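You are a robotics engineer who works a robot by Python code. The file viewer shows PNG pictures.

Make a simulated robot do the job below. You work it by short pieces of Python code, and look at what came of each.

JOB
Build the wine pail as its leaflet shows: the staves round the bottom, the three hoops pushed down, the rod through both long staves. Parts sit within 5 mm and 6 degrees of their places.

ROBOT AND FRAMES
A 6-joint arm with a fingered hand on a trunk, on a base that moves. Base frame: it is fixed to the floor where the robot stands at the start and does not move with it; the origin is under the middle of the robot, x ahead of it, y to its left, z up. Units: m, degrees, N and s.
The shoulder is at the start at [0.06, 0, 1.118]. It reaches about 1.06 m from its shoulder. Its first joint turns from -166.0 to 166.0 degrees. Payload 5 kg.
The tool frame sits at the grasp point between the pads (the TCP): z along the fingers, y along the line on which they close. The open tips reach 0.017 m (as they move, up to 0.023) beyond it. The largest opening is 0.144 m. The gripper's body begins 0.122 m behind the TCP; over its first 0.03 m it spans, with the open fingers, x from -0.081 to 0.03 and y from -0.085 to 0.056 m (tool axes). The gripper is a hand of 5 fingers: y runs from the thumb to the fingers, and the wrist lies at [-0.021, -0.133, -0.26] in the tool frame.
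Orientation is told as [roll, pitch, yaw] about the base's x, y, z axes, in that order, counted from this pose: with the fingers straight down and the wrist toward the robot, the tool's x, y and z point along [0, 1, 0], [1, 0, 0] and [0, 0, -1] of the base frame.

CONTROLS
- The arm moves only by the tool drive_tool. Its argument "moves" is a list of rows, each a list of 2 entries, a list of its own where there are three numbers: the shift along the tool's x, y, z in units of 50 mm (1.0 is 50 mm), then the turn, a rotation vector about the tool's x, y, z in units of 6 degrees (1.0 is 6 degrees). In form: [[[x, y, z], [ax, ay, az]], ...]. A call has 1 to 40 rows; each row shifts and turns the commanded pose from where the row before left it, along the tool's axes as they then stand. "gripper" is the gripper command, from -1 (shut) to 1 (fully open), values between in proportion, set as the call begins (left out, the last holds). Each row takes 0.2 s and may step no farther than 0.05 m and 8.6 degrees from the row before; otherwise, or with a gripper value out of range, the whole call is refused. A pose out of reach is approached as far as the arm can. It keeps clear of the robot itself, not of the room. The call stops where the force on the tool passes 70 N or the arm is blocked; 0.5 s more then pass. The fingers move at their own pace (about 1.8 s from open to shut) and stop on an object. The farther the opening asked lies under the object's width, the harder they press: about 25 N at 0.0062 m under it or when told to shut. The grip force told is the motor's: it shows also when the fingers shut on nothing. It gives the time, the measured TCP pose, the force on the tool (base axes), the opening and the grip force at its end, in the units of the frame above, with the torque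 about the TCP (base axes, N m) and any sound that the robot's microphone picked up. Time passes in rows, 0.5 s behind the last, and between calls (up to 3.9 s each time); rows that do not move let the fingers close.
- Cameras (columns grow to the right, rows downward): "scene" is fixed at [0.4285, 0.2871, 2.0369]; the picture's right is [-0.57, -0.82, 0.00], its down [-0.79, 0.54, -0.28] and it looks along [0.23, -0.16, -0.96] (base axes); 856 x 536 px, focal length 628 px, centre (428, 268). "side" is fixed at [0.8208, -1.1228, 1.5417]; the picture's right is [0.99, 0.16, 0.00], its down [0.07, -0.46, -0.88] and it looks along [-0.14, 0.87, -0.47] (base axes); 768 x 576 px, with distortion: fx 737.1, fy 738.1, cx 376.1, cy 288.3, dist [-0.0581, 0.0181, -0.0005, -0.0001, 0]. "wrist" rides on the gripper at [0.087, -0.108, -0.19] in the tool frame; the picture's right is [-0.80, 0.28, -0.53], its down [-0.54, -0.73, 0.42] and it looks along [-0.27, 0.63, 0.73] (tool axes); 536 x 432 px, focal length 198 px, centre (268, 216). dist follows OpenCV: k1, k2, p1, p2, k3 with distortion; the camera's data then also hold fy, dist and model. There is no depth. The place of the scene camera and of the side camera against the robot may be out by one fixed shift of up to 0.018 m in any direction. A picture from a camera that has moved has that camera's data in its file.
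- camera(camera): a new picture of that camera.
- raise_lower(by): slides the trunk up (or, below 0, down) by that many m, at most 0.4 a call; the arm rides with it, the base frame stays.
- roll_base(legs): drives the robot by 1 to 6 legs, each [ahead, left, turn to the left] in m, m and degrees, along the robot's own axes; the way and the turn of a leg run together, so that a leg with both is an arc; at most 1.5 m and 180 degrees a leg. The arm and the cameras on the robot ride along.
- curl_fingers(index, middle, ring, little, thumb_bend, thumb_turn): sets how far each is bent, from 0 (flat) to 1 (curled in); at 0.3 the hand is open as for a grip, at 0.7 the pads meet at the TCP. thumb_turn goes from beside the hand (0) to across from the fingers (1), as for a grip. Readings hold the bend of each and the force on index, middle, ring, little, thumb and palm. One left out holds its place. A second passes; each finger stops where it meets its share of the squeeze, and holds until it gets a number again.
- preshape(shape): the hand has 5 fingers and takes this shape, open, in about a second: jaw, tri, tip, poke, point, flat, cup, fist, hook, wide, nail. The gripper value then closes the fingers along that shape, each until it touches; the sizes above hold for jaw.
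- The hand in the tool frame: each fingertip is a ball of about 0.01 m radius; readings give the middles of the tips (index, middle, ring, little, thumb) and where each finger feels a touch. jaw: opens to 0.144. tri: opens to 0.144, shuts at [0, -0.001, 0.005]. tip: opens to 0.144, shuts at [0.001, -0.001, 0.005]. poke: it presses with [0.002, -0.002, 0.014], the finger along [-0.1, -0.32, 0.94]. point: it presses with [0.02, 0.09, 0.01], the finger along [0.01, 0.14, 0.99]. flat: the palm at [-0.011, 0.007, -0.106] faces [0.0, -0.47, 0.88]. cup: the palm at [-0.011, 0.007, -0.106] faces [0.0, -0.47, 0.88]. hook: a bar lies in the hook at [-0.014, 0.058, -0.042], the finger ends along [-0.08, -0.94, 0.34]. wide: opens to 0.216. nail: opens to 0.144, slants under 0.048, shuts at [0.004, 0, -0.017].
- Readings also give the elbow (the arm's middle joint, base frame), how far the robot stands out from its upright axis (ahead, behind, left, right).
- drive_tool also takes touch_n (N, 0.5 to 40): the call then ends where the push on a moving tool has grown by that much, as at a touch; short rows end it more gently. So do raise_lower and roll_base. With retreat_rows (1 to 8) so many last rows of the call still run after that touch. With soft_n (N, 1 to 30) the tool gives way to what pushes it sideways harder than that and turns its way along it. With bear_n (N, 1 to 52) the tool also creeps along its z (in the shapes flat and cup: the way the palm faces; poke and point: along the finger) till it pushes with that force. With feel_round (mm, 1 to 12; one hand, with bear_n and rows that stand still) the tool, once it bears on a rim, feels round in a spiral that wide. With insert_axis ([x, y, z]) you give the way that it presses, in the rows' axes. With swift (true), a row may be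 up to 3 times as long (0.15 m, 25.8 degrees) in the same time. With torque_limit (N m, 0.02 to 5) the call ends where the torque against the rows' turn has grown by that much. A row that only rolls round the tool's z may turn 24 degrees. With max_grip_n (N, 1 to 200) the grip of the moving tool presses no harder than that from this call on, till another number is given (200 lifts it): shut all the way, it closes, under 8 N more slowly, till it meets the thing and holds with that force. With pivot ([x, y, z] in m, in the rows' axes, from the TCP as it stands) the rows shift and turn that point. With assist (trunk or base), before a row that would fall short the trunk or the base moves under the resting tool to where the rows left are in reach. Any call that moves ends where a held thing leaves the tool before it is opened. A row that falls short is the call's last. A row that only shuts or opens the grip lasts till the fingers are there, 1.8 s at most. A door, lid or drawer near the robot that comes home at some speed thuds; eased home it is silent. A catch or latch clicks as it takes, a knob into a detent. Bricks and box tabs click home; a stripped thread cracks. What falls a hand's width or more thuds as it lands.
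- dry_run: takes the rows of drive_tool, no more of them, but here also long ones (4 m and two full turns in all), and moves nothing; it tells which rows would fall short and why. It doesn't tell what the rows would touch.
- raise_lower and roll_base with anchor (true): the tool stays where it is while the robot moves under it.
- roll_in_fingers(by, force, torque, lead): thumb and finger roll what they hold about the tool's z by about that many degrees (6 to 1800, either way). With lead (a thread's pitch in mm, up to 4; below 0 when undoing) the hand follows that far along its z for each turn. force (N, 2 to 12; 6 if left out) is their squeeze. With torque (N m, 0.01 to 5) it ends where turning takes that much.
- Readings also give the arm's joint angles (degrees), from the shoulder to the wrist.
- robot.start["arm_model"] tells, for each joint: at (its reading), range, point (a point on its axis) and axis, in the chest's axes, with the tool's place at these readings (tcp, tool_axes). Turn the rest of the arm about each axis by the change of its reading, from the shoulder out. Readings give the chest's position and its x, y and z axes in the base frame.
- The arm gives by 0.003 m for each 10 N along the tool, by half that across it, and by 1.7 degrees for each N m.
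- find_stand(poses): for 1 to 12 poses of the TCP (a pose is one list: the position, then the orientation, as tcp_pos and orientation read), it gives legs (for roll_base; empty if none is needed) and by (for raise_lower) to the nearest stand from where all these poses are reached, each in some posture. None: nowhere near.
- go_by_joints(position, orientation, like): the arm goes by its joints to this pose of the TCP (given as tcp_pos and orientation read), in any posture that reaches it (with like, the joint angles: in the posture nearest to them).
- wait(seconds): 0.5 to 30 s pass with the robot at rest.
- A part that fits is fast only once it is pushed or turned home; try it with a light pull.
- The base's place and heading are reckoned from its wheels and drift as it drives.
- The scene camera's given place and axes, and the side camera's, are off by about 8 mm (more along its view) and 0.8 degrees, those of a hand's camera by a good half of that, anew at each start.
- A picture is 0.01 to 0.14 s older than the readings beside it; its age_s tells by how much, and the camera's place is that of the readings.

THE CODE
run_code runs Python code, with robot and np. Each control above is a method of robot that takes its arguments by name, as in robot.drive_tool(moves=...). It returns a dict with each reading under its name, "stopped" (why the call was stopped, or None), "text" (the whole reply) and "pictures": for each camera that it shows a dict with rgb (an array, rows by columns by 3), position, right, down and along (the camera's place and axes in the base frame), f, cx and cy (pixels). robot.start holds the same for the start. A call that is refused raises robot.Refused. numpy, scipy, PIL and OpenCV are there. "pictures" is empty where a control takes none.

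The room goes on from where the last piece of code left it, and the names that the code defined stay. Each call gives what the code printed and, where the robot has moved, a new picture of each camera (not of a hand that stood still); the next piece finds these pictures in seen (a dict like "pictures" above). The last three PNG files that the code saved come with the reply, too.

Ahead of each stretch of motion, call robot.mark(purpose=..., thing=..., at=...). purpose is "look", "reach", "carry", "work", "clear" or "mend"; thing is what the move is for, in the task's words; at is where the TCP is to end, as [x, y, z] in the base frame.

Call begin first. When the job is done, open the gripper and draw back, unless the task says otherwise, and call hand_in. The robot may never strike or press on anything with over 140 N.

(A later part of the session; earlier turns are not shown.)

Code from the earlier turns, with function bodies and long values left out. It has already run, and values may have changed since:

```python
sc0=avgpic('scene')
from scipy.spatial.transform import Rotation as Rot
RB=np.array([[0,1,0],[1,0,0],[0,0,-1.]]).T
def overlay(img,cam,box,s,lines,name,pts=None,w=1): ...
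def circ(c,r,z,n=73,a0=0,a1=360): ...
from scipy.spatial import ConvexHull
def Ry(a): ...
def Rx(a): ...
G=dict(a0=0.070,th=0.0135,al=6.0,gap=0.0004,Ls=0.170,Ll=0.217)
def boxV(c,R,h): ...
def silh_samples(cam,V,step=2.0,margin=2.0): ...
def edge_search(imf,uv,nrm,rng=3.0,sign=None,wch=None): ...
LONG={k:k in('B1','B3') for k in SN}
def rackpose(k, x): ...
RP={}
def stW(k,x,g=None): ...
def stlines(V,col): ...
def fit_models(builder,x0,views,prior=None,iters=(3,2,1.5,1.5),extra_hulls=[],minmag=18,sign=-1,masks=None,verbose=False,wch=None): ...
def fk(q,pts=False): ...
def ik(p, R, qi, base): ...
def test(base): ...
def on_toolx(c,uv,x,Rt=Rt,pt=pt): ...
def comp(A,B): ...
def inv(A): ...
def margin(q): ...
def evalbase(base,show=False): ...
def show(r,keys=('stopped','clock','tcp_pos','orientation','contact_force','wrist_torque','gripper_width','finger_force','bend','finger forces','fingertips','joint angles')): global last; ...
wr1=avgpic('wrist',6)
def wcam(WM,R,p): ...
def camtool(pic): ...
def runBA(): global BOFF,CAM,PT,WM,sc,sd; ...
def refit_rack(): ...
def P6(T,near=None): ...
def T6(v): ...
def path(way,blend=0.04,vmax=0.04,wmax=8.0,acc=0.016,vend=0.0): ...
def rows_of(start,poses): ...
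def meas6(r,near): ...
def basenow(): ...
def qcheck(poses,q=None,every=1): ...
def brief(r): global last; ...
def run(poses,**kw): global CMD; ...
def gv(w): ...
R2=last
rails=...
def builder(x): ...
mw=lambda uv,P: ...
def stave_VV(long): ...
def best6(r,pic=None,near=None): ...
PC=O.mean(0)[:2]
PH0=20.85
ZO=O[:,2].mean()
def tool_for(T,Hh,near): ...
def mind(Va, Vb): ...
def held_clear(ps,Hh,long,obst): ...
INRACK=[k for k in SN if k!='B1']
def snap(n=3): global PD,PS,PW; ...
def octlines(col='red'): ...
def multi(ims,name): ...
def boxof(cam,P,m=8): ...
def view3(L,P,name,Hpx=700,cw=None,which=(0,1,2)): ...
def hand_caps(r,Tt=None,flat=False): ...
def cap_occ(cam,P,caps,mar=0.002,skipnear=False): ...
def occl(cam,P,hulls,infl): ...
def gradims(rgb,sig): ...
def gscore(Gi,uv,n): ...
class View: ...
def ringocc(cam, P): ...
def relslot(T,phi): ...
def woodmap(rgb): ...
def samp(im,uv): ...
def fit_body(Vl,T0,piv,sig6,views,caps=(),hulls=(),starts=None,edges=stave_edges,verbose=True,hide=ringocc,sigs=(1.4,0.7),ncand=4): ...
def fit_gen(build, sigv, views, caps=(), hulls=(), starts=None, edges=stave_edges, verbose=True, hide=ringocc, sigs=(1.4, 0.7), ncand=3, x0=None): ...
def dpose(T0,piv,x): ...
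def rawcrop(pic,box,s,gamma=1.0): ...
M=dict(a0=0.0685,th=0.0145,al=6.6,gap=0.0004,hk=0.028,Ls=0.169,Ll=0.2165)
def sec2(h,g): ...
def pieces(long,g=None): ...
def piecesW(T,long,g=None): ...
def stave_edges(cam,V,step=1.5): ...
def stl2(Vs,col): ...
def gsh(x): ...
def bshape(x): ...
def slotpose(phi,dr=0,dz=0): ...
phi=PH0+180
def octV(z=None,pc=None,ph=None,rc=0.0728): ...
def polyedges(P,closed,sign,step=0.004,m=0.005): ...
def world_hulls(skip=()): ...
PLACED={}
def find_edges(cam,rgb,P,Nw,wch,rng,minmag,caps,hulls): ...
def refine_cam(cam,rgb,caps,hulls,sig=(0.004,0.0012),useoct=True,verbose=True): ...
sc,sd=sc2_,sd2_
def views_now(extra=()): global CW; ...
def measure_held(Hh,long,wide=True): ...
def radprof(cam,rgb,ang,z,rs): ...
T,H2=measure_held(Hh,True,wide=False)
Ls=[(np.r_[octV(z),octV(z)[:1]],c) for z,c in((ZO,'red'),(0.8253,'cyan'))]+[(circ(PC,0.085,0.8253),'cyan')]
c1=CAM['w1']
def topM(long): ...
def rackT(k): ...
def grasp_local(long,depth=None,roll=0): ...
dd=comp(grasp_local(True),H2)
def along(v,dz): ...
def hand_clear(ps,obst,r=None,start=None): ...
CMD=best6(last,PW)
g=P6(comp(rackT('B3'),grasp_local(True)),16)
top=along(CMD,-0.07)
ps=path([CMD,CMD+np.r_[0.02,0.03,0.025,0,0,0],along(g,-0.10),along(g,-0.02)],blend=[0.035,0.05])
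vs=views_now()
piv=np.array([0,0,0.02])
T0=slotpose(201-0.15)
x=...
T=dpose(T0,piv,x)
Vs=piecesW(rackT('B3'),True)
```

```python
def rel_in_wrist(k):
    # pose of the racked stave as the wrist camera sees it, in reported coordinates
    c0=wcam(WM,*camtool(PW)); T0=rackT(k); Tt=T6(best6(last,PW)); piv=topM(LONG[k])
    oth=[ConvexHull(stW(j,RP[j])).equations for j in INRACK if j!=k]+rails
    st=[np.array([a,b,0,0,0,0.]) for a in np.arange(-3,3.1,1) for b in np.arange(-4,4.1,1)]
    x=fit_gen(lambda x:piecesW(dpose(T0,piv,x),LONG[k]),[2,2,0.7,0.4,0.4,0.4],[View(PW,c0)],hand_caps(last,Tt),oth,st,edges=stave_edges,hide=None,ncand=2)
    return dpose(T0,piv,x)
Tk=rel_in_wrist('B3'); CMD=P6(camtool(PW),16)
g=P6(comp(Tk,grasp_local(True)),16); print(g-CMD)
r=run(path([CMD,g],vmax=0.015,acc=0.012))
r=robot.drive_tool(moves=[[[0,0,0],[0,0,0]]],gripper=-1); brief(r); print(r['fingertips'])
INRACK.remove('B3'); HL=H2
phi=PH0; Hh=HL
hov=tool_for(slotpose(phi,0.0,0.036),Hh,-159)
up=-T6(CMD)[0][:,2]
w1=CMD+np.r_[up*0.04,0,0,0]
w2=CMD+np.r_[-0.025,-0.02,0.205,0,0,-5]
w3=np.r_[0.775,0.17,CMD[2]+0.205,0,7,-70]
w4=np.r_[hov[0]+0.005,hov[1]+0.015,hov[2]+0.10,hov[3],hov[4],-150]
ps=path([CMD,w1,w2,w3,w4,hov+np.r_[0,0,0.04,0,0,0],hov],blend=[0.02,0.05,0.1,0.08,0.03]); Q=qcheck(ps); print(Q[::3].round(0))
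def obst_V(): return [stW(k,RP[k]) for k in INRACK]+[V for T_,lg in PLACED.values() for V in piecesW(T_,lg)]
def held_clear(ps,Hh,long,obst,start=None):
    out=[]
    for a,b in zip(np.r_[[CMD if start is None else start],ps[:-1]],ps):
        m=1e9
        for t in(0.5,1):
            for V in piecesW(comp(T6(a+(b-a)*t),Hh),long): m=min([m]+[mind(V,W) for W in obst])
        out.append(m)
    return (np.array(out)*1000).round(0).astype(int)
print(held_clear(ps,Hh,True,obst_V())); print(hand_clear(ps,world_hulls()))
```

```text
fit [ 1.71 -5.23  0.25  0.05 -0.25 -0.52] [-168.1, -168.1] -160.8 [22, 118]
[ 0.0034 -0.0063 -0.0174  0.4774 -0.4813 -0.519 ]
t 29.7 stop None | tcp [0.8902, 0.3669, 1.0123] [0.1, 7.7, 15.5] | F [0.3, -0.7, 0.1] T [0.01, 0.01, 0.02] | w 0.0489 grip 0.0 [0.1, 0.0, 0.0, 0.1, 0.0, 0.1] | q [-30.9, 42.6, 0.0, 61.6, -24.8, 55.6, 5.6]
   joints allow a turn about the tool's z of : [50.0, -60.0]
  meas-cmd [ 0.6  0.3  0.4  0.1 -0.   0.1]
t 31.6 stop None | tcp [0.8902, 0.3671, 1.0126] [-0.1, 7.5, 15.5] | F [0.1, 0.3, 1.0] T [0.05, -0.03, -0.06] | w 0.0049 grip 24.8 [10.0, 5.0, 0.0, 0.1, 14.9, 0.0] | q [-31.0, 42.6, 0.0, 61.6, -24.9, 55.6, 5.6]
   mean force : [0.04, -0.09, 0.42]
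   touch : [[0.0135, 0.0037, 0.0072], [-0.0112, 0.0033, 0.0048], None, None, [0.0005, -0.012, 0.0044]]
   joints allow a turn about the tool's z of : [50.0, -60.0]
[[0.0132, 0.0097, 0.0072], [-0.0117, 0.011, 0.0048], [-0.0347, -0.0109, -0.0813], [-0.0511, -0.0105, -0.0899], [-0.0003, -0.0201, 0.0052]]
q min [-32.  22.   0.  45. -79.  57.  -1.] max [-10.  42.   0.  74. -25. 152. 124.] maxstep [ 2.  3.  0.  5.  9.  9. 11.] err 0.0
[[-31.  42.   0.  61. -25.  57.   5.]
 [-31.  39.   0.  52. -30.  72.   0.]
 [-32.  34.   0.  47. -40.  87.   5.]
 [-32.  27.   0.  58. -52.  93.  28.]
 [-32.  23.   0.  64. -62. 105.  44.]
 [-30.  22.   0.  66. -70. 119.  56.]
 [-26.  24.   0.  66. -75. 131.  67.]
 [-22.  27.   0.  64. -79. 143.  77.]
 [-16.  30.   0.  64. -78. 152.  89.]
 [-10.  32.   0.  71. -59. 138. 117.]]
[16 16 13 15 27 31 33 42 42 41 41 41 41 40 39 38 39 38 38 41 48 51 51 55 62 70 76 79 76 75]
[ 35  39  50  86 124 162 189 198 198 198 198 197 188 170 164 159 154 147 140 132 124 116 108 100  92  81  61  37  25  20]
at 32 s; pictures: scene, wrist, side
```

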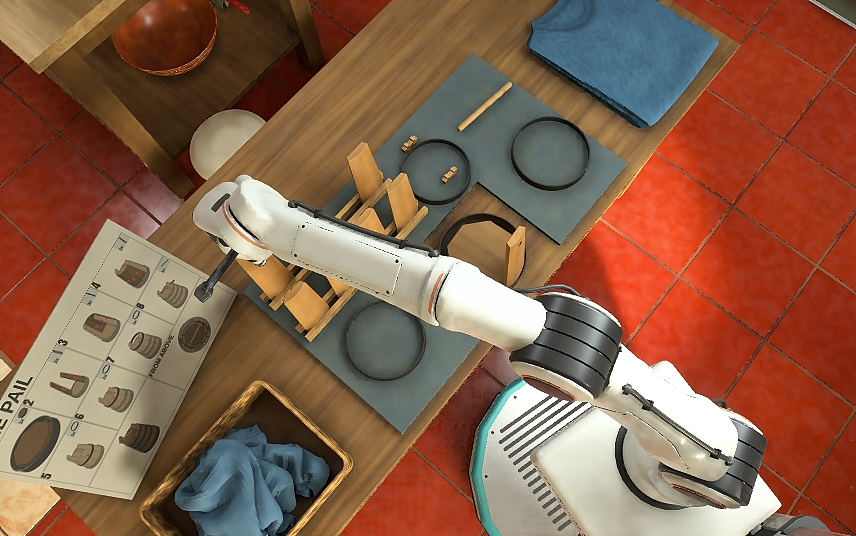

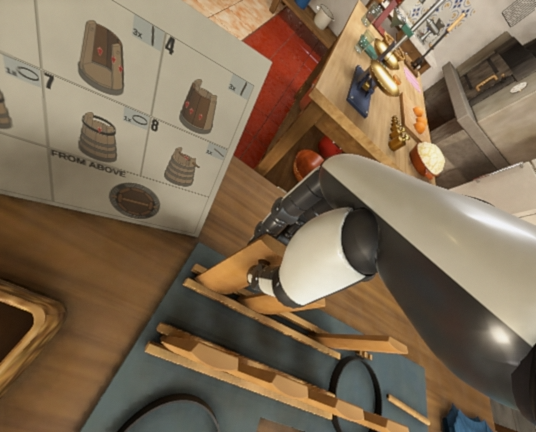

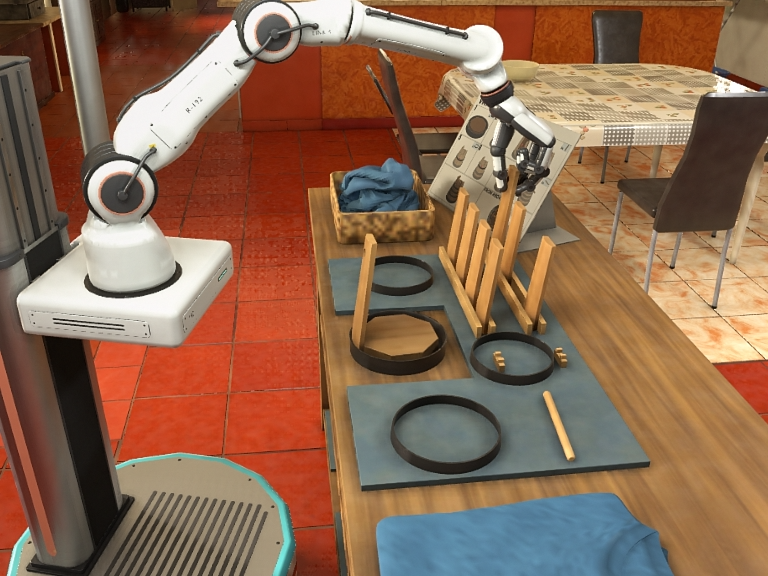

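```python
w3=np.r_[0.775,0.20,CMD[2]+0.205,0,7,-45]
w4=np.r_[hov[0]+0.005,hov[1]+0.04,hov[2]+0.07,hov[3],hov[4],-125]
ps=path([CMD,w1,w2,w3,w4,hov+np.r_[0,0,0.03,0,0,0],hov],blend=[0.02,0.05,0.08,0.08,0.03]); Q=qcheck(ps)
print(held_clear(ps,Hh,True,obst_V())); print(hand_clear(ps,world_hulls()))
def dry(ps):
    t=robot.dry_run(moves=rows_of(CMD,ps)[:40])['text']; ok='every row is in reach' in t
    if not ok: print(t)
    return ok
def showheld(T,long,name='z2.png'):
    Vs=piecesW(T,long); a=view3(stl2(Vs,'blue')+octlines(),np.r_[Vs[0],Vs[1]],name,600,CW)
if dry(ps):
    robot.mark(purpose='carry',thing='second long stave',at=list(tool_for(slotpose(phi),Hh,-159)[:3]))
    r=run(ps); print(r['fingertips'])
    snap(); T,H2=measure_held(Hh,True); print(relslot(T,phi)); showheld(T,True)
```

```text
q min [-32.  17.   0.  45. -69.  57.  -1.] max [-10.  42.   0.  76. -25. 137. 124.] maxstep [2. 4. 0. 6. 4. 6. 9.] err 0.0
[16 16 13 15 28 29 34 42 41 41 40 38 36 40 45 45 42 41 43 49 51 51 54 59 66 71 76 76 75]
[ 35  39  51  88 126 164 190 198 198 197 197 179 162 153 143 130 119 110 101  90  81  70  62  55  48  42  37  25  20]
t 37.9 stop None | tcp [0.7504, 0.0188, 1.037] [1.0, 5.6, -160.5] | F [-0.4, 0.1, -1.1] T [-0.01, 0.01, -0.03] | w 0.0036 grip 24.8 [16.6, 10.4, 0.0, 0.0, 26.8, 0.1] | q [-9.8, 33.3, 0.0, 73.7, -53.4, 130.7, 123.2]
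   touch : [[0.0141, 0.0031, 0.0057], [-0.0128, 0.003, 0.0049], None, None, [0.0026, -0.0116, 0.005]]
   joints allow a turn about the tool's z of : [50.0, -150.0]
  meas-cmd [ 0.2 -0.1 -0.8 -0.1  0.1  0.1]
[[0.0153, 0.0087, 0.0073], [-0.0136, 0.0114, 0.0054], [-0.0353, -0.0059, -0.0926], [-0.0521, -0.0075, -0.1008], [0.0011, -0.0206, 0.0056]]
cam [0.   0.03 0.18] [-0.3 -3.2 -1.6] [(100, -0.07, 0.14), (69, -0.03, 0.08)]
fit [-1.45  4.91 -1.    0.26  0.16  1.11] [-623.0, -622.9, -622.9] -649.8 [16, 43, 31, 17, 271, 153]
[-2.96  4.07 34.32  0.14  0.28  1.25]
at 38 s; pictures: scene, wrist, side, z2.png
```

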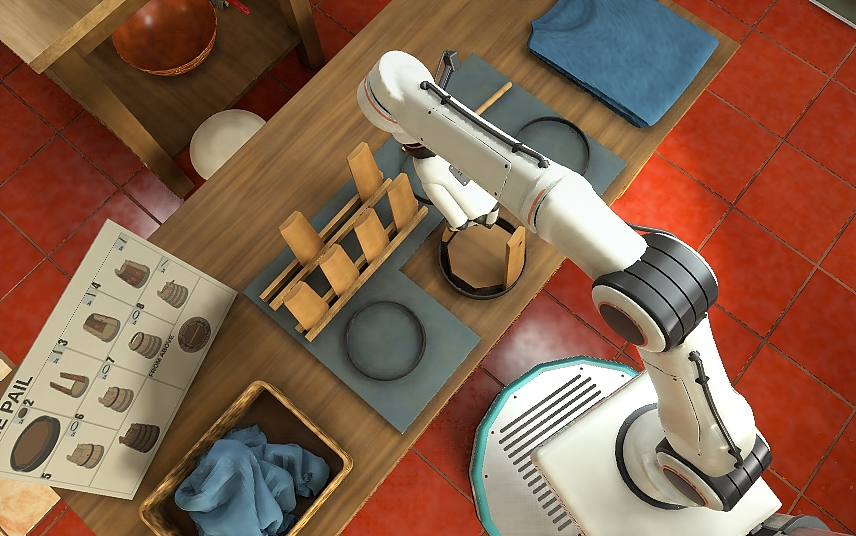

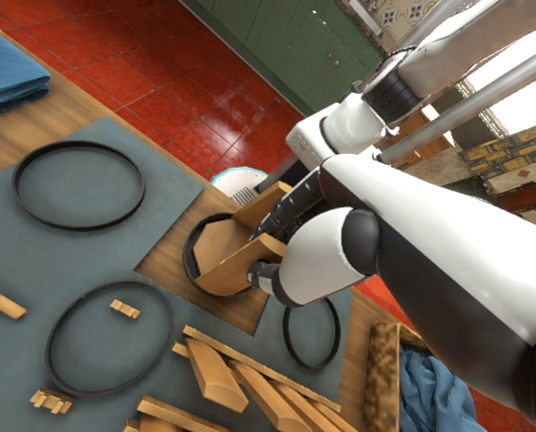

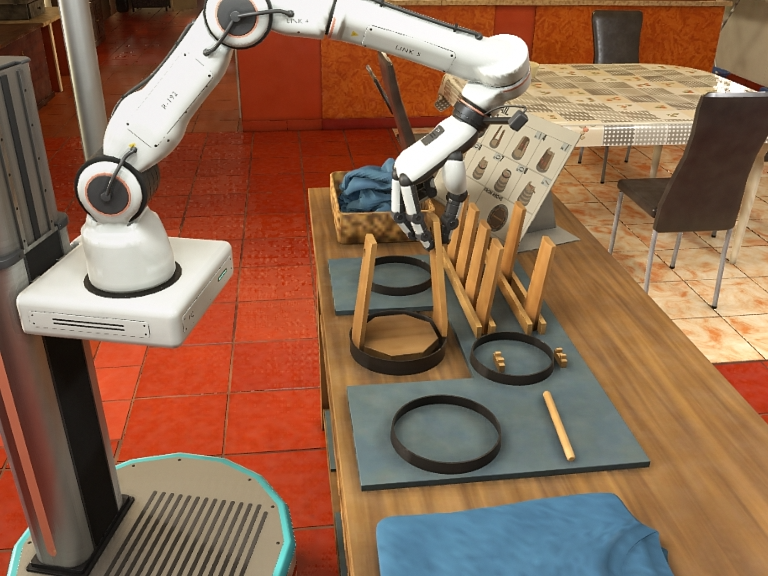

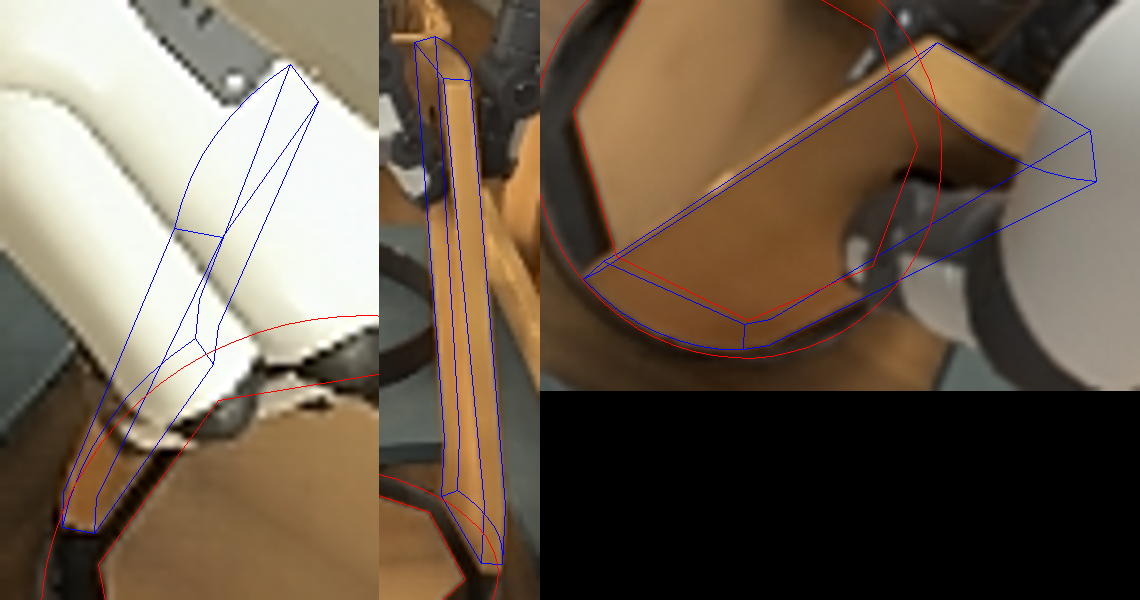

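```python
def tool_from_cam(c): R=c['R'].T@WM['R']; return R,c['t']-R@WM['t']
def measure_held(Hh,long,wide=True):
    global TT
    Tt=T6(best6(last,PW)); T0=comp(Tt,Hh); piv=inv(Hh)[1]
    vs=views_now([ConvexHull(V).equations for V in piecesW(T0,long)])
    TT=tool_from_cam(CW); T0=comp(TT,Hh)
    st=[np.array([0,c,0,a,b,0.]) for a in np.arange(-5,5.1,0.7) for b in np.arange(-3,3.1,0.5) for c in(-3,0,3)] if wide else [np.array([0,0,0,a,b,0.]) for a in(-0.6,0,0.6) for b in(-0.5,0,0.5)]
    x=fit_gen(lambda x:piecesW(dpose(T0,piv,x),long),[2,3,2.5,3,2,2] if wide else [1.2,1.2,1.2,1,1,1],vs,hand_caps(last,TT),world_hulls(),st,edges=stave_edges)
    T=dpose(T0,piv,x); return T,comp(inv(TT),T)
def showheld(T,long,name='z2.png'):
    Vs=piecesW(T,long); L=stl2(Vs,'blue')+octlines(); ims=[]
    for pic,cam,P in((PS,sc,Vs[0]),(PD,sd,Vs[0]),(PD,sd,Vs[1][11:]),(PW,CW,np.r_[Vs[0],Vs[1]])):
        b=boxof(cam,P,6); ims.append(overlay(pic['rgb'],cam,b,min(420/(b[3]-b[1]),(640 if pic is PW else 330)/(b[2]-b[0])),L,None))
    multi(ims,name)
T,H2=measure_held(Hh,True); print(relslot(T,phi)); showheld(T,True)
```

```text
cam [0.   0.03 0.18] [-0.3 -3.2 -1.6] [(100, -0.07, 0.14), (69, -0.03, 0.08)]
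fit [-1.57  6.02  0.4  -0.15  0.19  0.94] [-641.5, -641.5, -641.5] -666.0 [16, 43, 31, 17, 269, 153]
[-2.95  4.   34.23 -0.43  0.37  1.23]
at 38 s; pictures: z2.png
```

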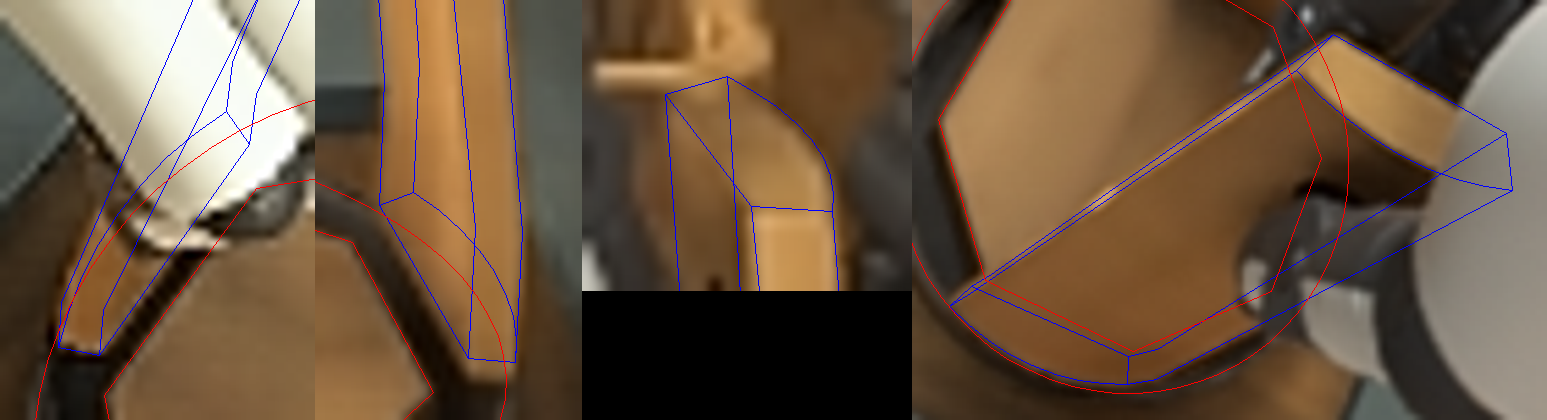

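```python
def seat(phi,long,H,dz0=0.030,dr=0.0003,dt=0.0,force=12):
    global CMD
    def sp(dz): return comp(slotpose(phi,dr,dz),(np.eye(3),np.array([0,dt,0])))
    CMD=P6(TT,CMD[5]); tg=tool_for(sp(dz0),H,CMD[5])
    r=run(path([CMD,tg],vmax=0.008,acc=0.006))
    snap(); T,H=measure_held(H,long,wide=False); e=relslot(T,phi); print('before entry',e)
    if abs(e[0]+dr*1000)>2 or abs(e[1]-dt*1000)>2.5: return T,H,False
    CMD=P6(TT,CMD[5])
    a=tool_for(sp(min(dz0,e[2]/1000)-0.001),H,CMD[5]); b=tool_for(sp(-0.008),H,CMD[5])
    r=run(np.array([a+(b-a)*t for t in np.linspace(0,1,12)]),touch_n=force)
    snap(); T,H=measure_held(H,long,wide=False); e=relslot(T,phi); print('after',e)
    return T,H,e[2]<2.5
T,H2,ok=seat(phi,True,H2); print(ok); showheld(T,True)
```

```text
t 38.6 stop None | tcp [0.7498, 0.0223, 1.0338] [1.4, 5.3, -161.9] | F [-0.4, -0.8, -1.3] T [0.0, 0.02, -0.02] | w 0.0035 grip 25.0 [15.6, 10.5, 0.1, 0.0, 26.1, 0.0] | q [-10.2, 33.3, 0.0, 74.3, -52.7, 130.3, 125.5]
   touch : [[0.0141, 0.0028, 0.0065], [-0.0131, 0.0028, 0.005], None, None, [0.0022, -0.0121, 0.0058]]
   joints allow a turn about the tool's z of : [50.0, -150.0]
  meas-cmd [ 2.9 -1.8  2.4  0.2  0.  -0.3]
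cam [0.02 0.02 0.09] [-0.2 -3.3 -1.7] [(96, -0.06, 0.14), (69, -0.02, 0.09)]
fit [ 0.21 -0.01 -0.22 -0.17  0.3   0.33] [-641.4, -641.4, -641.3] -644.3 [15, 52, 31, 12, 269, 155]
before entry [-0.79  0.71 29.72 -0.03  0.3   0.23]
t 41.7 stop stopped in row 12: the force on the tool changed by as much as was asked; the commanded pose now lies on the row's line, as far along as the tool got | tcp [0.7479, 0.0257, 1.0035] [1.5, 5.0, -162.2] | F [-0.5, -1.0, 2.1] T [-0.01, -0.04, 0.02] | w 0.0029 grip 24.9 [17.4, 10.7, 0.0, 0.0, 28.1, 0.1] | q [-10.4, 34.8, 0.0, 76.2, -49.1, 125.1, 129.8]
   touch : [[0.0129, 0.0034, 0.007], [-0.0117, 0.0032, 0.0053], None, None, [0.0019, -0.012, 0.005]]
   joints allow a turn about the tool's z of : [50.0, -150.0]
   stopped in row 12 : the force on the tool changed by as much as was asked; the commanded pose now lies on the row's line, as far along as the tool got
cam [ 0.05 -0.04  0.21] [-0.2 -3.  -1.9] [(95, -0.06, 0.12), (69, -0.01, 0.07)]
fit [0.16 0.34 0.17 0.17 0.12 0.06] [-523.1, -523.0, -523.0] -522.7 [4, 8, 264, 155]
after [-0.93 -0.74  0.83  0.15  0.23 -0.2 ]
True
at 42 s; pictures: scene, wrist, side, z2.png
```

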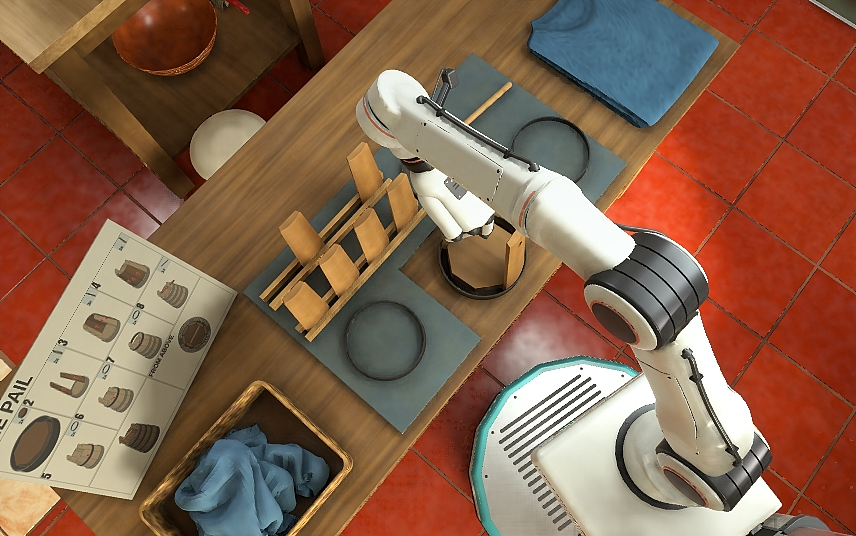

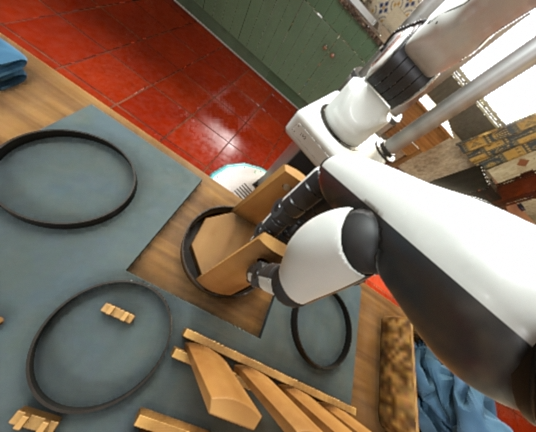

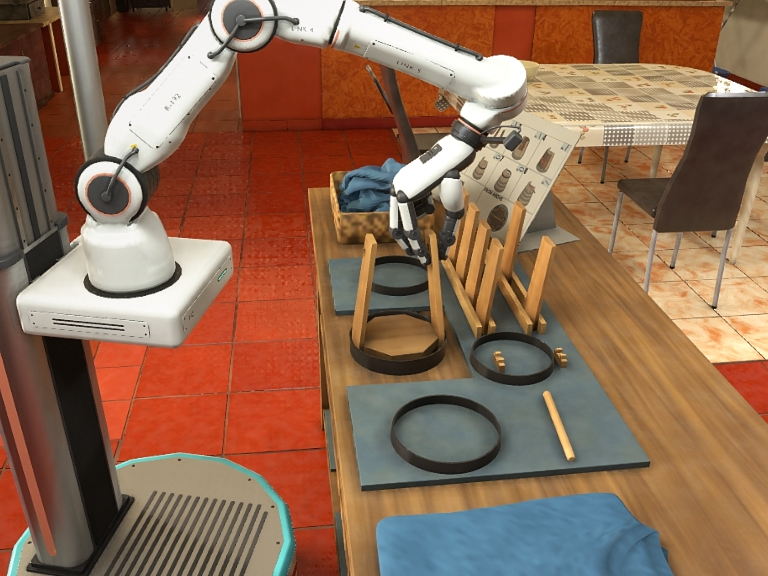

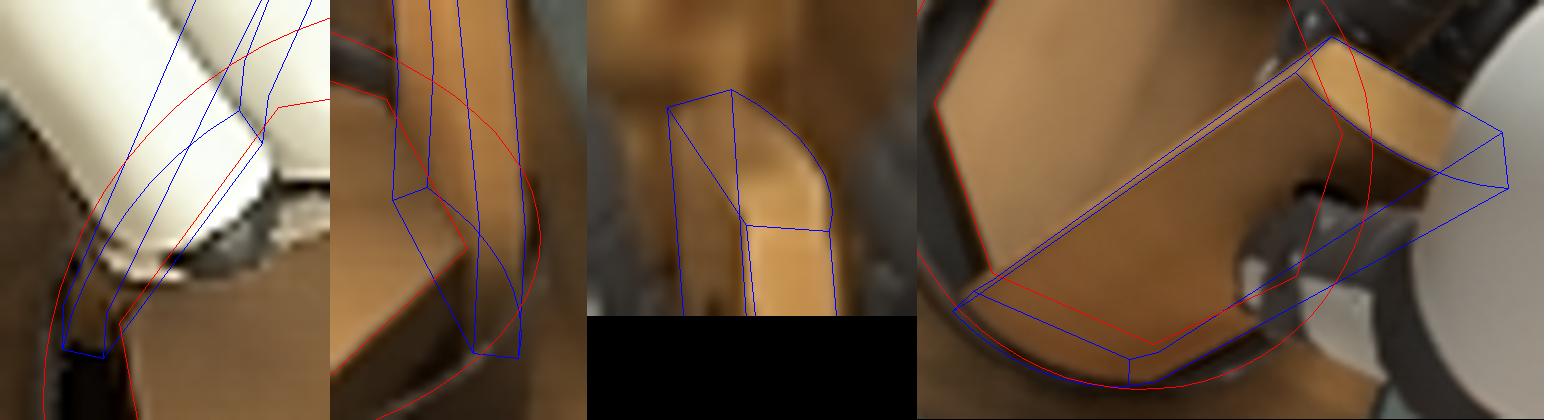

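```python
PLACED[21]=(T,True); HL2=H2; RSHUT=dict(last); ROPEN=dict(R2); ROPEN['fingertips']=[[0.0121,0.0275,0.0066],[-0.013,0.0275,0.0056],[-0.0355,-0.007,-0.09],[-0.052,-0.0075,-0.098],[0,-0.028,0.0037]]
def hulls_of(d): return [ConvexHull(V).equations for T_,lg in d.values() for V in piecesW(T_,lg)]
LH=hulls_of({21:(comp(slotpose(PH0),(Ry(0.8),np.zeros(3))),True),201:(comp(slotpose(PH0+180),(Ry(0.8),np.zeros(3))),True)})
def capdist(r,v,hulls):
    R,p=T6(v); out=[]
    for a,b,q in hand_caps(r):
        P=(a+np.linspace(0,1,12)[:,None]*(b-a))@R.T+p
        out.append(min(((P@e[:,:3].T+e[:,3]).max(1)-q).min() for e in hulls))
    return np.array(out)*1000
CN=['th1','th2','th3','ix1','ix2','ix3','mi1','mi2','mi3','ri1','ri2','ri3','li1','li2','li3','p','p','p','p','w','c']
qrack=np.array([-25,25,0,90,-20,45,5.])
for ph,yaw in((66,-114),(111,-69),(156,-24),(246,66),(291,111),(336,-204)):
    for roll in(0,10,-10,15,-15,-20,-25,-30):
        v=P6(comp(slotpose(ph-0.15),grasp_local(False,0.010,roll)),yaw)
        d=np.minimum(capdist(RSHUT,v,LH),capdist(ROPEN,v,LH))
        q=qrack.copy(); v0=np.r_[0.8,0.1,1.1,roll,7,16]
        for t in np.linspace(0,1,10): q,e=ik(*T6(v0+(v-v0)*t)[::-1],q,basenow())
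        i=np.argsort(d)[:2]; print(ph,roll,[(CN[j],int(d[j])) for j in i],q.round(0))
```

```text
66 0 [('ix1', -1), ('th3', 8)] [-19.  24.   0.  96. -52.  99. 110.]
66 10 [('ix1', -2), ('mi3', 2)] [-23.  20.   0. 103. -55.  92. 124.]
66 -10 [('ix1', 0), ('ix3', 7)] [-16.  29.   0.  88. -52. 109.  96.]
66 15 [('ix1', -2), ('mi3', -1)] [-25.  18.   0. 106. -57.  88. 132.]
66 -15 [('ix1', 0), ('ix3', 3)] [-15.  32.   0.  84. -53. 115.  88.]
66 -20 [('ix3', -1), ('ix1', 0)] [-14.  35.   0.  80. -55. 121.  81.]
66 -25 [('ix3', -3), ('ix1', 1)] [-12.  38.   0.  76. -58. 128.  73.]
66 -30 [('ix3', -3), ('ix1', 1)] [-11.  42.   0.  71. -62. 135.  64.]
111 0 [('li3', -5), ('ri3', -4)] [-23.   6.   0. 119. -55.  71.  92.]
111 10 [('ri3', -12), ('ri2', -7)] [-23.   0.   0. 128. -57.  61. 106.]
111 -10 [('li3', -3), ('li2', -2)] [-23.  13.   0. 111. -56.  83.  80.]
111 15 [('ri3', -17), ('ri2', -10)] [-24.  -2.   0. 132. -59.  56. 114.]
111 -15 [('ix3', -1), ('li3', 0)] [-23.  16.   0. 107. -57.  88.  74.]
111 -20 [('ix3', -5), ('li3', 3)] [-23.  20.   0. 103. -59.  94.  68.]
111 -25 [('ix3', -10), ('li3', 6)] [-23.  24.   0.  99. -61. 100.  62.]
111 -30 [('ix3', -15), ('mi3', 2)] [-23.  27.   0.  94. -64. 106.  56.]
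156 0 [('ri2', -17), ('li3', -4)] [-13. -10.   0. 137. -44.  38.  53.]
156 10 [('ri2', -17), ('ri3', -8)] [ -6. -13.   0. 141. -27.  26.  45.]
156 -10 [('ri2', -11), ('ri1', -4)] [-19.  -5.   0. 132. -54.  50.  54.]
156 15 [('ri2', -16), ('ri3', -9)] [ -3. -14.   0. 143. -13.  21.  34.]
156 -15 [('ri2', -8), ('ri1', -2)] [-21.  -2.   0. 130. -58.  55.  54.]
156 -20 [('ri2', -6), ('ri1', 0)] [-24.   1.   0. 127. -62.  61.  52.]
156 -25 [('ri2', -4), ('mi1', 0)] [-26.   4.   0. 125. -65.  66.  51.]
156 -30 [('mi1', 0), ('ri2', 0)] [-28.   7.   0. 123. -68.  72.  49.]
246 0 [('ix1', -1), ('th3', 8)] [  17.    9.    0.  117.   19.   66. -122.]
246 10 [('ix1', -2), ('mi3', 2)] [  17.   16.    0.  109.   13.   77. -119.]
246 -10 [('ix1', 0), ('ix3', 7)] [  16.    2.    0.  125.   26.   55. -127.]
246 15 [('ix1', -2), ('mi3', -1)] [  18.   19.    0.  105.   10.   83. -118.]
246 -15 [('ix1', 0), ('ix3', 3)] [  15.   -1.    0.  129.   31.   50. -130.]
246 -20 [('ix3', -1), ('ix1', 0)] [  15.   -4.    0.  133.   36.   45. -135.]
246 -25 [('ix3', -3), ('ix1', 1)] [  14.   -7.    0.  136.   43.   40. -141.]
246 -30 [('ix3', -3), ('ix1', 1)] [  14.   -9.    0.  140.   51.   35. -149.]
291 0 [('li3', -5), ('ri3', -4)] [  12.   25.    0.   94.   -3.   95. -160.]
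291 10 [('ri3', -12), ('ri2', -7)] [  10.   32.    0.   85.  -12.  106. -156.]
291 -10 [('li3', -3), ('li2', -2)] [  14.   20.    0.  102.    6.   87. -168.]
291 15 [('ri3', -17), ('ri2', -10)] [   9.   35.    0.   80.  -16.  112. -154.]
291 -15 [('ix3', -1), ('li3', 0)] [  16.   18.    0.  105.   10.   83. -172.]
291 -20 [('ix3', -5), ('li3', 3)] [  18.   15.    0.  109.   15.   80. -178.]
291 -25 [('ix3', -10), ('li3', 6)] [  19.   14.    0.  113.   20.   78. -184.]
291 -30 [('ix3', -15), ('mi3', 2)] [  21.   12.    0.  116.   25.   76. -190.]
336 0 [('ri2', -17), ('li3', -4)] [  2.  36.   0.  77. -28. 117. 161.]
336 10 [('ri2', -17), ('ri3', -8)] [ -2.  40.   0.  72. -37. 123. 166.]
336 -10 [('ri2', -11), ('ri1', -4)] [  6.  33.   0.  81. -20. 113. 154.]
336 15 [('ri2', -16), ('ri3', -9)] [ -4.  42.   0.  70. -42. 127. 168.]
336 -15 [('ri2', -8), ('ri1', -2)] [  8.  32.   0.  83. -16. 111. 150.]
336 -20 [('ri2', -6), ('ri1', 0)] [ 10.  32.   0.  85. -13. 111. 145.]
336 -25 [('ri2', -4), ('mi1', 0)] [ 12.  32.   0.  86. -10. 110. 140.]
336 -30 [('mi1', 0), ('ri2', 0)] [ 14.  32.   0.  87.  -7. 111. 135.]
at 42 s; pictures: none, as the robot has not moved
```

```python
def flatten(r):
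    d=dict(r); f=np.array(r['fingertips']); f[2]=[-0.037,0.042+0.88*0.122,-0.109+0.47*0.122]; f[3]=[-0.06,0.029+0.88*0.098,-0.108+0.47*0.098]; d['fingertips']=f; return d
RS1=dict(RSHUT); RS1['fingertips']=[[0.0121,0.012,0.0068],[-0.0121,0.0125,0.005],[-0.0361,-0.0068,-0.0924],[-0.0531,-0.0075,-0.1003],[0,-0.0175,0.0037]]
for ph,yaw in((66,-114),(111,-69),(156,-24),(246,66),(291,111),(336,-204)):
    for roll in(0,-5):
        v=P6(comp(comp(slotpose(ph-0.15),(Ry(-1),np.zeros(3))),grasp_local(False,0.010,roll)),yaw)
        d=np.minimum(capdist(flatten(RS1),v,LH),capdist(flatten(ROPEN),v,LH))
        i=np.argsort(d)[:4]; print(ph,roll,[(CN[j] if j<9 else ['ring','little','p','p','p','p','w','c'][j-9],int(d[j])) for j in i])
```

```text
66 0 [('ring', -2), ('ix1', -1), ('little', 1), ('ix2', 9)]
66 -5 [('ring', -5), ('ix1', 0), ('little', 1), ('ix2', 9)]
111 0 [('little', 0), ('ring', 7), ('mi3', 14), ('ix3', 16)]
111 -5 [('little', 2), ('ix3', 10), ('ring', 10), ('ix2', 19)]
156 0 [('mi1', -1), ('mi2', 13), ('th3', 17), ('ix1', 18)]
156 -5 [('mi1', -1), ('mi2', 13), ('ix1', 18), ('th1', 18)]
246 0 [('ring', -2), ('ix1', -1), ('little', 1), ('ix2', 9)]
246 -5 [('ring', -5), ('ix1', 0), ('little', 1), ('ix2', 9)]
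291 0 [('little', 0), ('ring', 7), ('mi3', 14), ('ix3', 16)]
291 -5 [('little', 2), ('ix3', 10), ('ring', 10), ('ix2', 19)]
336 0 [('mi1', -1), ('mi2', 13), ('th3', 17), ('ix1', 18)]
336 -5 [('mi1', -1), ('mi2', 13), ('ix1', 18), ('th1', 18)]
at 42 s; pictures: none, as the robot has not moved
```

```python
def gshort(depth,roll,shift=0.0,pitch=0.0):
    R,p=grasp_local(False,depth,0); return R@RB.T@Ry(pitch)@Rx(roll)@RB,p+np.array([0,shift,0])
def leanT(phi,lean,dr=0,dz=0): return comp(slotpose(phi,dr,dz),(Rot.from_euler('y',lean,degrees=True).as_matrix(),np.array([0,0,0.012])-Ry(lean)@np.array([0,0,0.012])))
for ph,yaw,rolls,shifts in((111,-69,(0,-5,-8,-12),(0,0.003)),(156,-24,(-15,-20,-25,-30),(0,0.003))):
  for d in(0.005,0.008):
    for lean in(-1,-2):
      for sh in shifts:
        o=[]
        for roll in rolls:
            v=P6(comp(leanT(ph-0.15,lean),gshort(d,roll,sh)),yaw)
            dd=np.minimum(capdist(RS1,v,LH),capdist(ROPEN,v,LH)); i=np.argsort(dd)[:2]; o.append((roll,[(CN[j],int(dd[j])) for j in i]))
        print(ph,d,lean,sh,o)
```

```text
111 0.005 -1 0 [(0, [('ri3', -3), ('li3', -3)]), (-5, [('li3', -2), ('li2', -1)]), (-8, [('li3', 0), ('li2', 0)]), (-12, [('ix3', 2), ('li3', 3)])]
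111 0.005 -1 0.003 [(0, [('li3', -3), ('li2', -1)]), (-5, [('li3', -1), ('li2', 0)]), (-8, [('li3', 0), ('li2', 0)]), (-12, [('ix3', 0), ('li3', 3)])]
111 0.005 -2 0 [(0, [('ri3', -3), ('ri2', -1)]), (-5, [('ri3', 0), ('li3', 1)]), (-8, [('li3', 2), ('li2', 3)]), (-12, [('ix3', 2), ('li3', 3)])]
111 0.005 -2 0.003 [(0, [('ri3', -1), ('li3', 0)]), (-5, [('li3', 2), ('li2', 3)]), (-8, [('li3', 3), ('li2', 4)]), (-12, [('ix3', 1), ('li3', 4)])]
111 0.008 -1 0 [(0, [('ri3', -3), ('li3', -3)]), (-5, [('li3', -2), ('li2', -1)]), (-8, [('li3', 0), ('li2', 0)]), (-12, [('li3', 0), ('li2', 1)])]
111 0.008 -1 0.003 [(0, [('li3', -3), ('li2', -1)]), (-5, [('li3', -1), ('li2', 0)]), (-8, [('li3', 0), ('li2', 1)]), (-12, [('ix3', 0), ('li3', 1)])]
111 0.008 -2 0 [(0, [('ri3', -4), ('ri2', -1)]), (-5, [('li3', 0), ('ri3', 1)]), (-8, [('li3', 1), ('li2', 3)]), (-12, [('ix3', 3), ('li3', 3)])]
111 0.008 -2 0.003 [(0, [('li3', -1), ('ri3', -1)]), (-5, [('li3', 1), ('li2', 3)]), (-8, [('li3', 2), ('li2', 4)]), (-12, [('ix3', 0), ('li3', 5)])]
156 0.005 -1 0 [(-15, [('ri2', -6), ('mi1', -2)]), (-20, [('ri2', -4), ('mi1', -2)]), (-25, [('mi1', -2), ('ri2', -1)]), (-30, [('mi1', -2), ('ri2', 0)])]
156 0.005 -1 0.003 [(-15, [('ri2', -6), ('mi1', 0)]), (-20, [('ri2', -3), ('mi1', 0)]), (-25, [('ri2', -1), ('mi1', 0)]), (-30, [('mi1', 0), ('ri2', 2)])]
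156 0.005 -2 0 [(-15, [('ri2', -6), ('mi1', -3)]), (-20, [('ri2', -5), ('mi1', -3)]), (-25, [('mi1', -3), ('ri2', -2)]), (-30, [('mi1', -3), ('ri2', 0)])]
156 0.005 -2 0.003 [(-15, [('ri2', -6), ('mi1', 0)]), (-20, [('ri2', -3), ('mi1', 0)]), (-25, [('ri2', -1), ('mi1', 0)]), (-30, [('mi1', 0), ('ri2', 2)])]
156 0.008 -1 0 [(-15, [('ri2', -8), ('mi1', -1)]), (-20, [('ri2', -6), ('mi1', -2)]), (-25, [('ri2', -3), ('mi1', -2)]), (-30, [('mi1', -2), ('ri2', 0)])]
156 0.008 -1 0.003 [(-15, [('ri2', -7), ('ri1', 0)]), (-20, [('ri2', -4), ('mi1', 0)]), (-25, [('ri2', -2), ('mi1', 0)]), (-30, [('mi1', 0), ('ri2', 2)])]
156 0.008 -2 0 [(-15, [('ri2', -8), ('mi1', -3)]), (-20, [('ri2', -6), ('mi1', -3)]), (-25, [('ri2', -4), ('mi1', -3)]), (-30, [('mi1', -3), ('ri2', 0)])]
156 0.008 -2 0.003 [(-15, [('ri2', -8), ('mi1', 0)]), (-20, [('ri2', -5), ('mi1', 0)]), (-25, [('ri2', -2), ('mi1', 0)]), (-30, [('mi1', 0), ('ri2', 2)])]
at 42 s; pictures: none, as the robot has not moved
```

```python
def release(w=0.04,lift=0.07,thing='stave'):
    global CMD
    CMD=best6(last,PW); top=along(CMD,-lift)
    robot.mark(purpose='clear',thing=thing,at=list(top[:3]))
    return run(np.r_[[CMD,CMD],path([CMD,top],vend=0.015)],gripper=gv(w))
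def measure_placed(keys,lean0=None):
    vs=views_now(); caps=hand_caps(last,T6(best6(last,PW))); piv=np.array([0,0,0.02])
    for k in keys:
        T0,lg=PLACED[k]; oth=hulls_of({j:v for j,v in PLACED.items() if j!=k})+[ConvexHull(stW(j,RP[j])).equations for j in INRACK]
        x=fit_gen(lambda x:piecesW(dpose(T0,piv,x),lg),[1,1,0.7,1,2,1],vs,caps,oth,[np.array([0,0,0,0,b,0.]) for b in np.arange(-3,4,0.5)],edges=stave_edges,verbose=False,ncand=2)
        T=dpose(T0,piv,x); PLACED[k]=(T,lg); print('placed',k,relslot(T,k-0.15))
def showplaced(name='z3.png'):
    L=sum([stl2(piecesW(T_,lg),'blue') for T_,lg in PLACED.values()],[]); P=np.r_[circ(PC,0.087,0.82),circ(PC,0.06,1.045)]
    view3(L+octlines(),P,name,650,CW,(0,1))
release(thing='second long stave')
GL=gshort(0.009,0,-0.0015)
g=P6(comp(rackT('F0'),GL),16)
ps=path([CMD,np.r_[0.79,0.05,1.10,0,7,-90],along(g,-0.07),along(g,-0.025)],blend=[0.2,0.04]); qcheck(ps); hc=hand_clear(ps,world_hulls()); print(hc)
if hc.min()>5:
    robot.mark(purpose='reach',thing='first short stave',at=list(g[:3]))
    r=run(ps); snap(); measure_placed([21,201]); showplaced()
    Tk=rel_in_wrist('F0'); view3(stl2(piecesW(Tk,False),'blue'),np.concatenate(piecesW(Tk,False)),'z2.png',500,None,(2,))
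```

```text
t 44.4 stop None | tcp [0.7405, 0.027, 1.072] [1.5, 5.1, -162.3] | F [0.4, 0.0, 0.5] T [0.03, -0.01, 0.01] | w 0.0406 grip 0.1 [0.1, 0.0, 0.1, 0.0, 0.1, 0.0] | q [-10.6, 31.1, 0.0, 72.2, -57.9, 138.3, 120.4]
   joints allow a turn about the tool's z of : [50.0, -150.0]
  meas-cmd [-0.7  0.5 -1.4 -0.   0.1 -0.1]
q min [-18.  16.   0.  72. -64.  42. -25.] max [ -7.  31.   0.  93.  -4. 139. 119.] maxstep [ 1.  2.  0.  2.  7.  6. 12.] err 0.0
[14 15 17 20 23 25 27 29 30 31 33 32 37 48 58 64 61 58 56 53 50 47 44 30 14 11]
t 50.0 stop None | tcp [0.8653, 0.0881, 1.0154] [0.0, 8.1, 16.2] | F [0.0, 0.6, 0.3] T [-0.04, 0.01, 0.01] | w 0.0406 grip 0.0 [0.0, 0.1, 0.0, 0.0, 0.0, 0.1] | q [-6.9, 22.7, 0.0, 92.0, -3.5, 42.9, -25.3]
   joints allow a turn about the tool's z of : [120.0, -90.0]
  meas-cmd [-1.1  0.5  0.5  0.   0.1  0.3]
cam [ 0.02  0.07 -0.1 ] [-0.3  0.6  0.8] [(79, -0.03, 0.18), (46, -0.04, 0.05)]
placed 21 [-0.63  1.08 -0.31 -0.57  0.43 -1.22]
placed 201 [ 0.32  0.37 -0.3  -0.    0.77  0.69]
fit [ 0.74 -1.03  0.25 -0.01  0.04 -0.05] [-148.4, -148.3] -147.3 [18, 106]
at 50 s; pictures: scene, wrist, side, z3.png, z2.png
```

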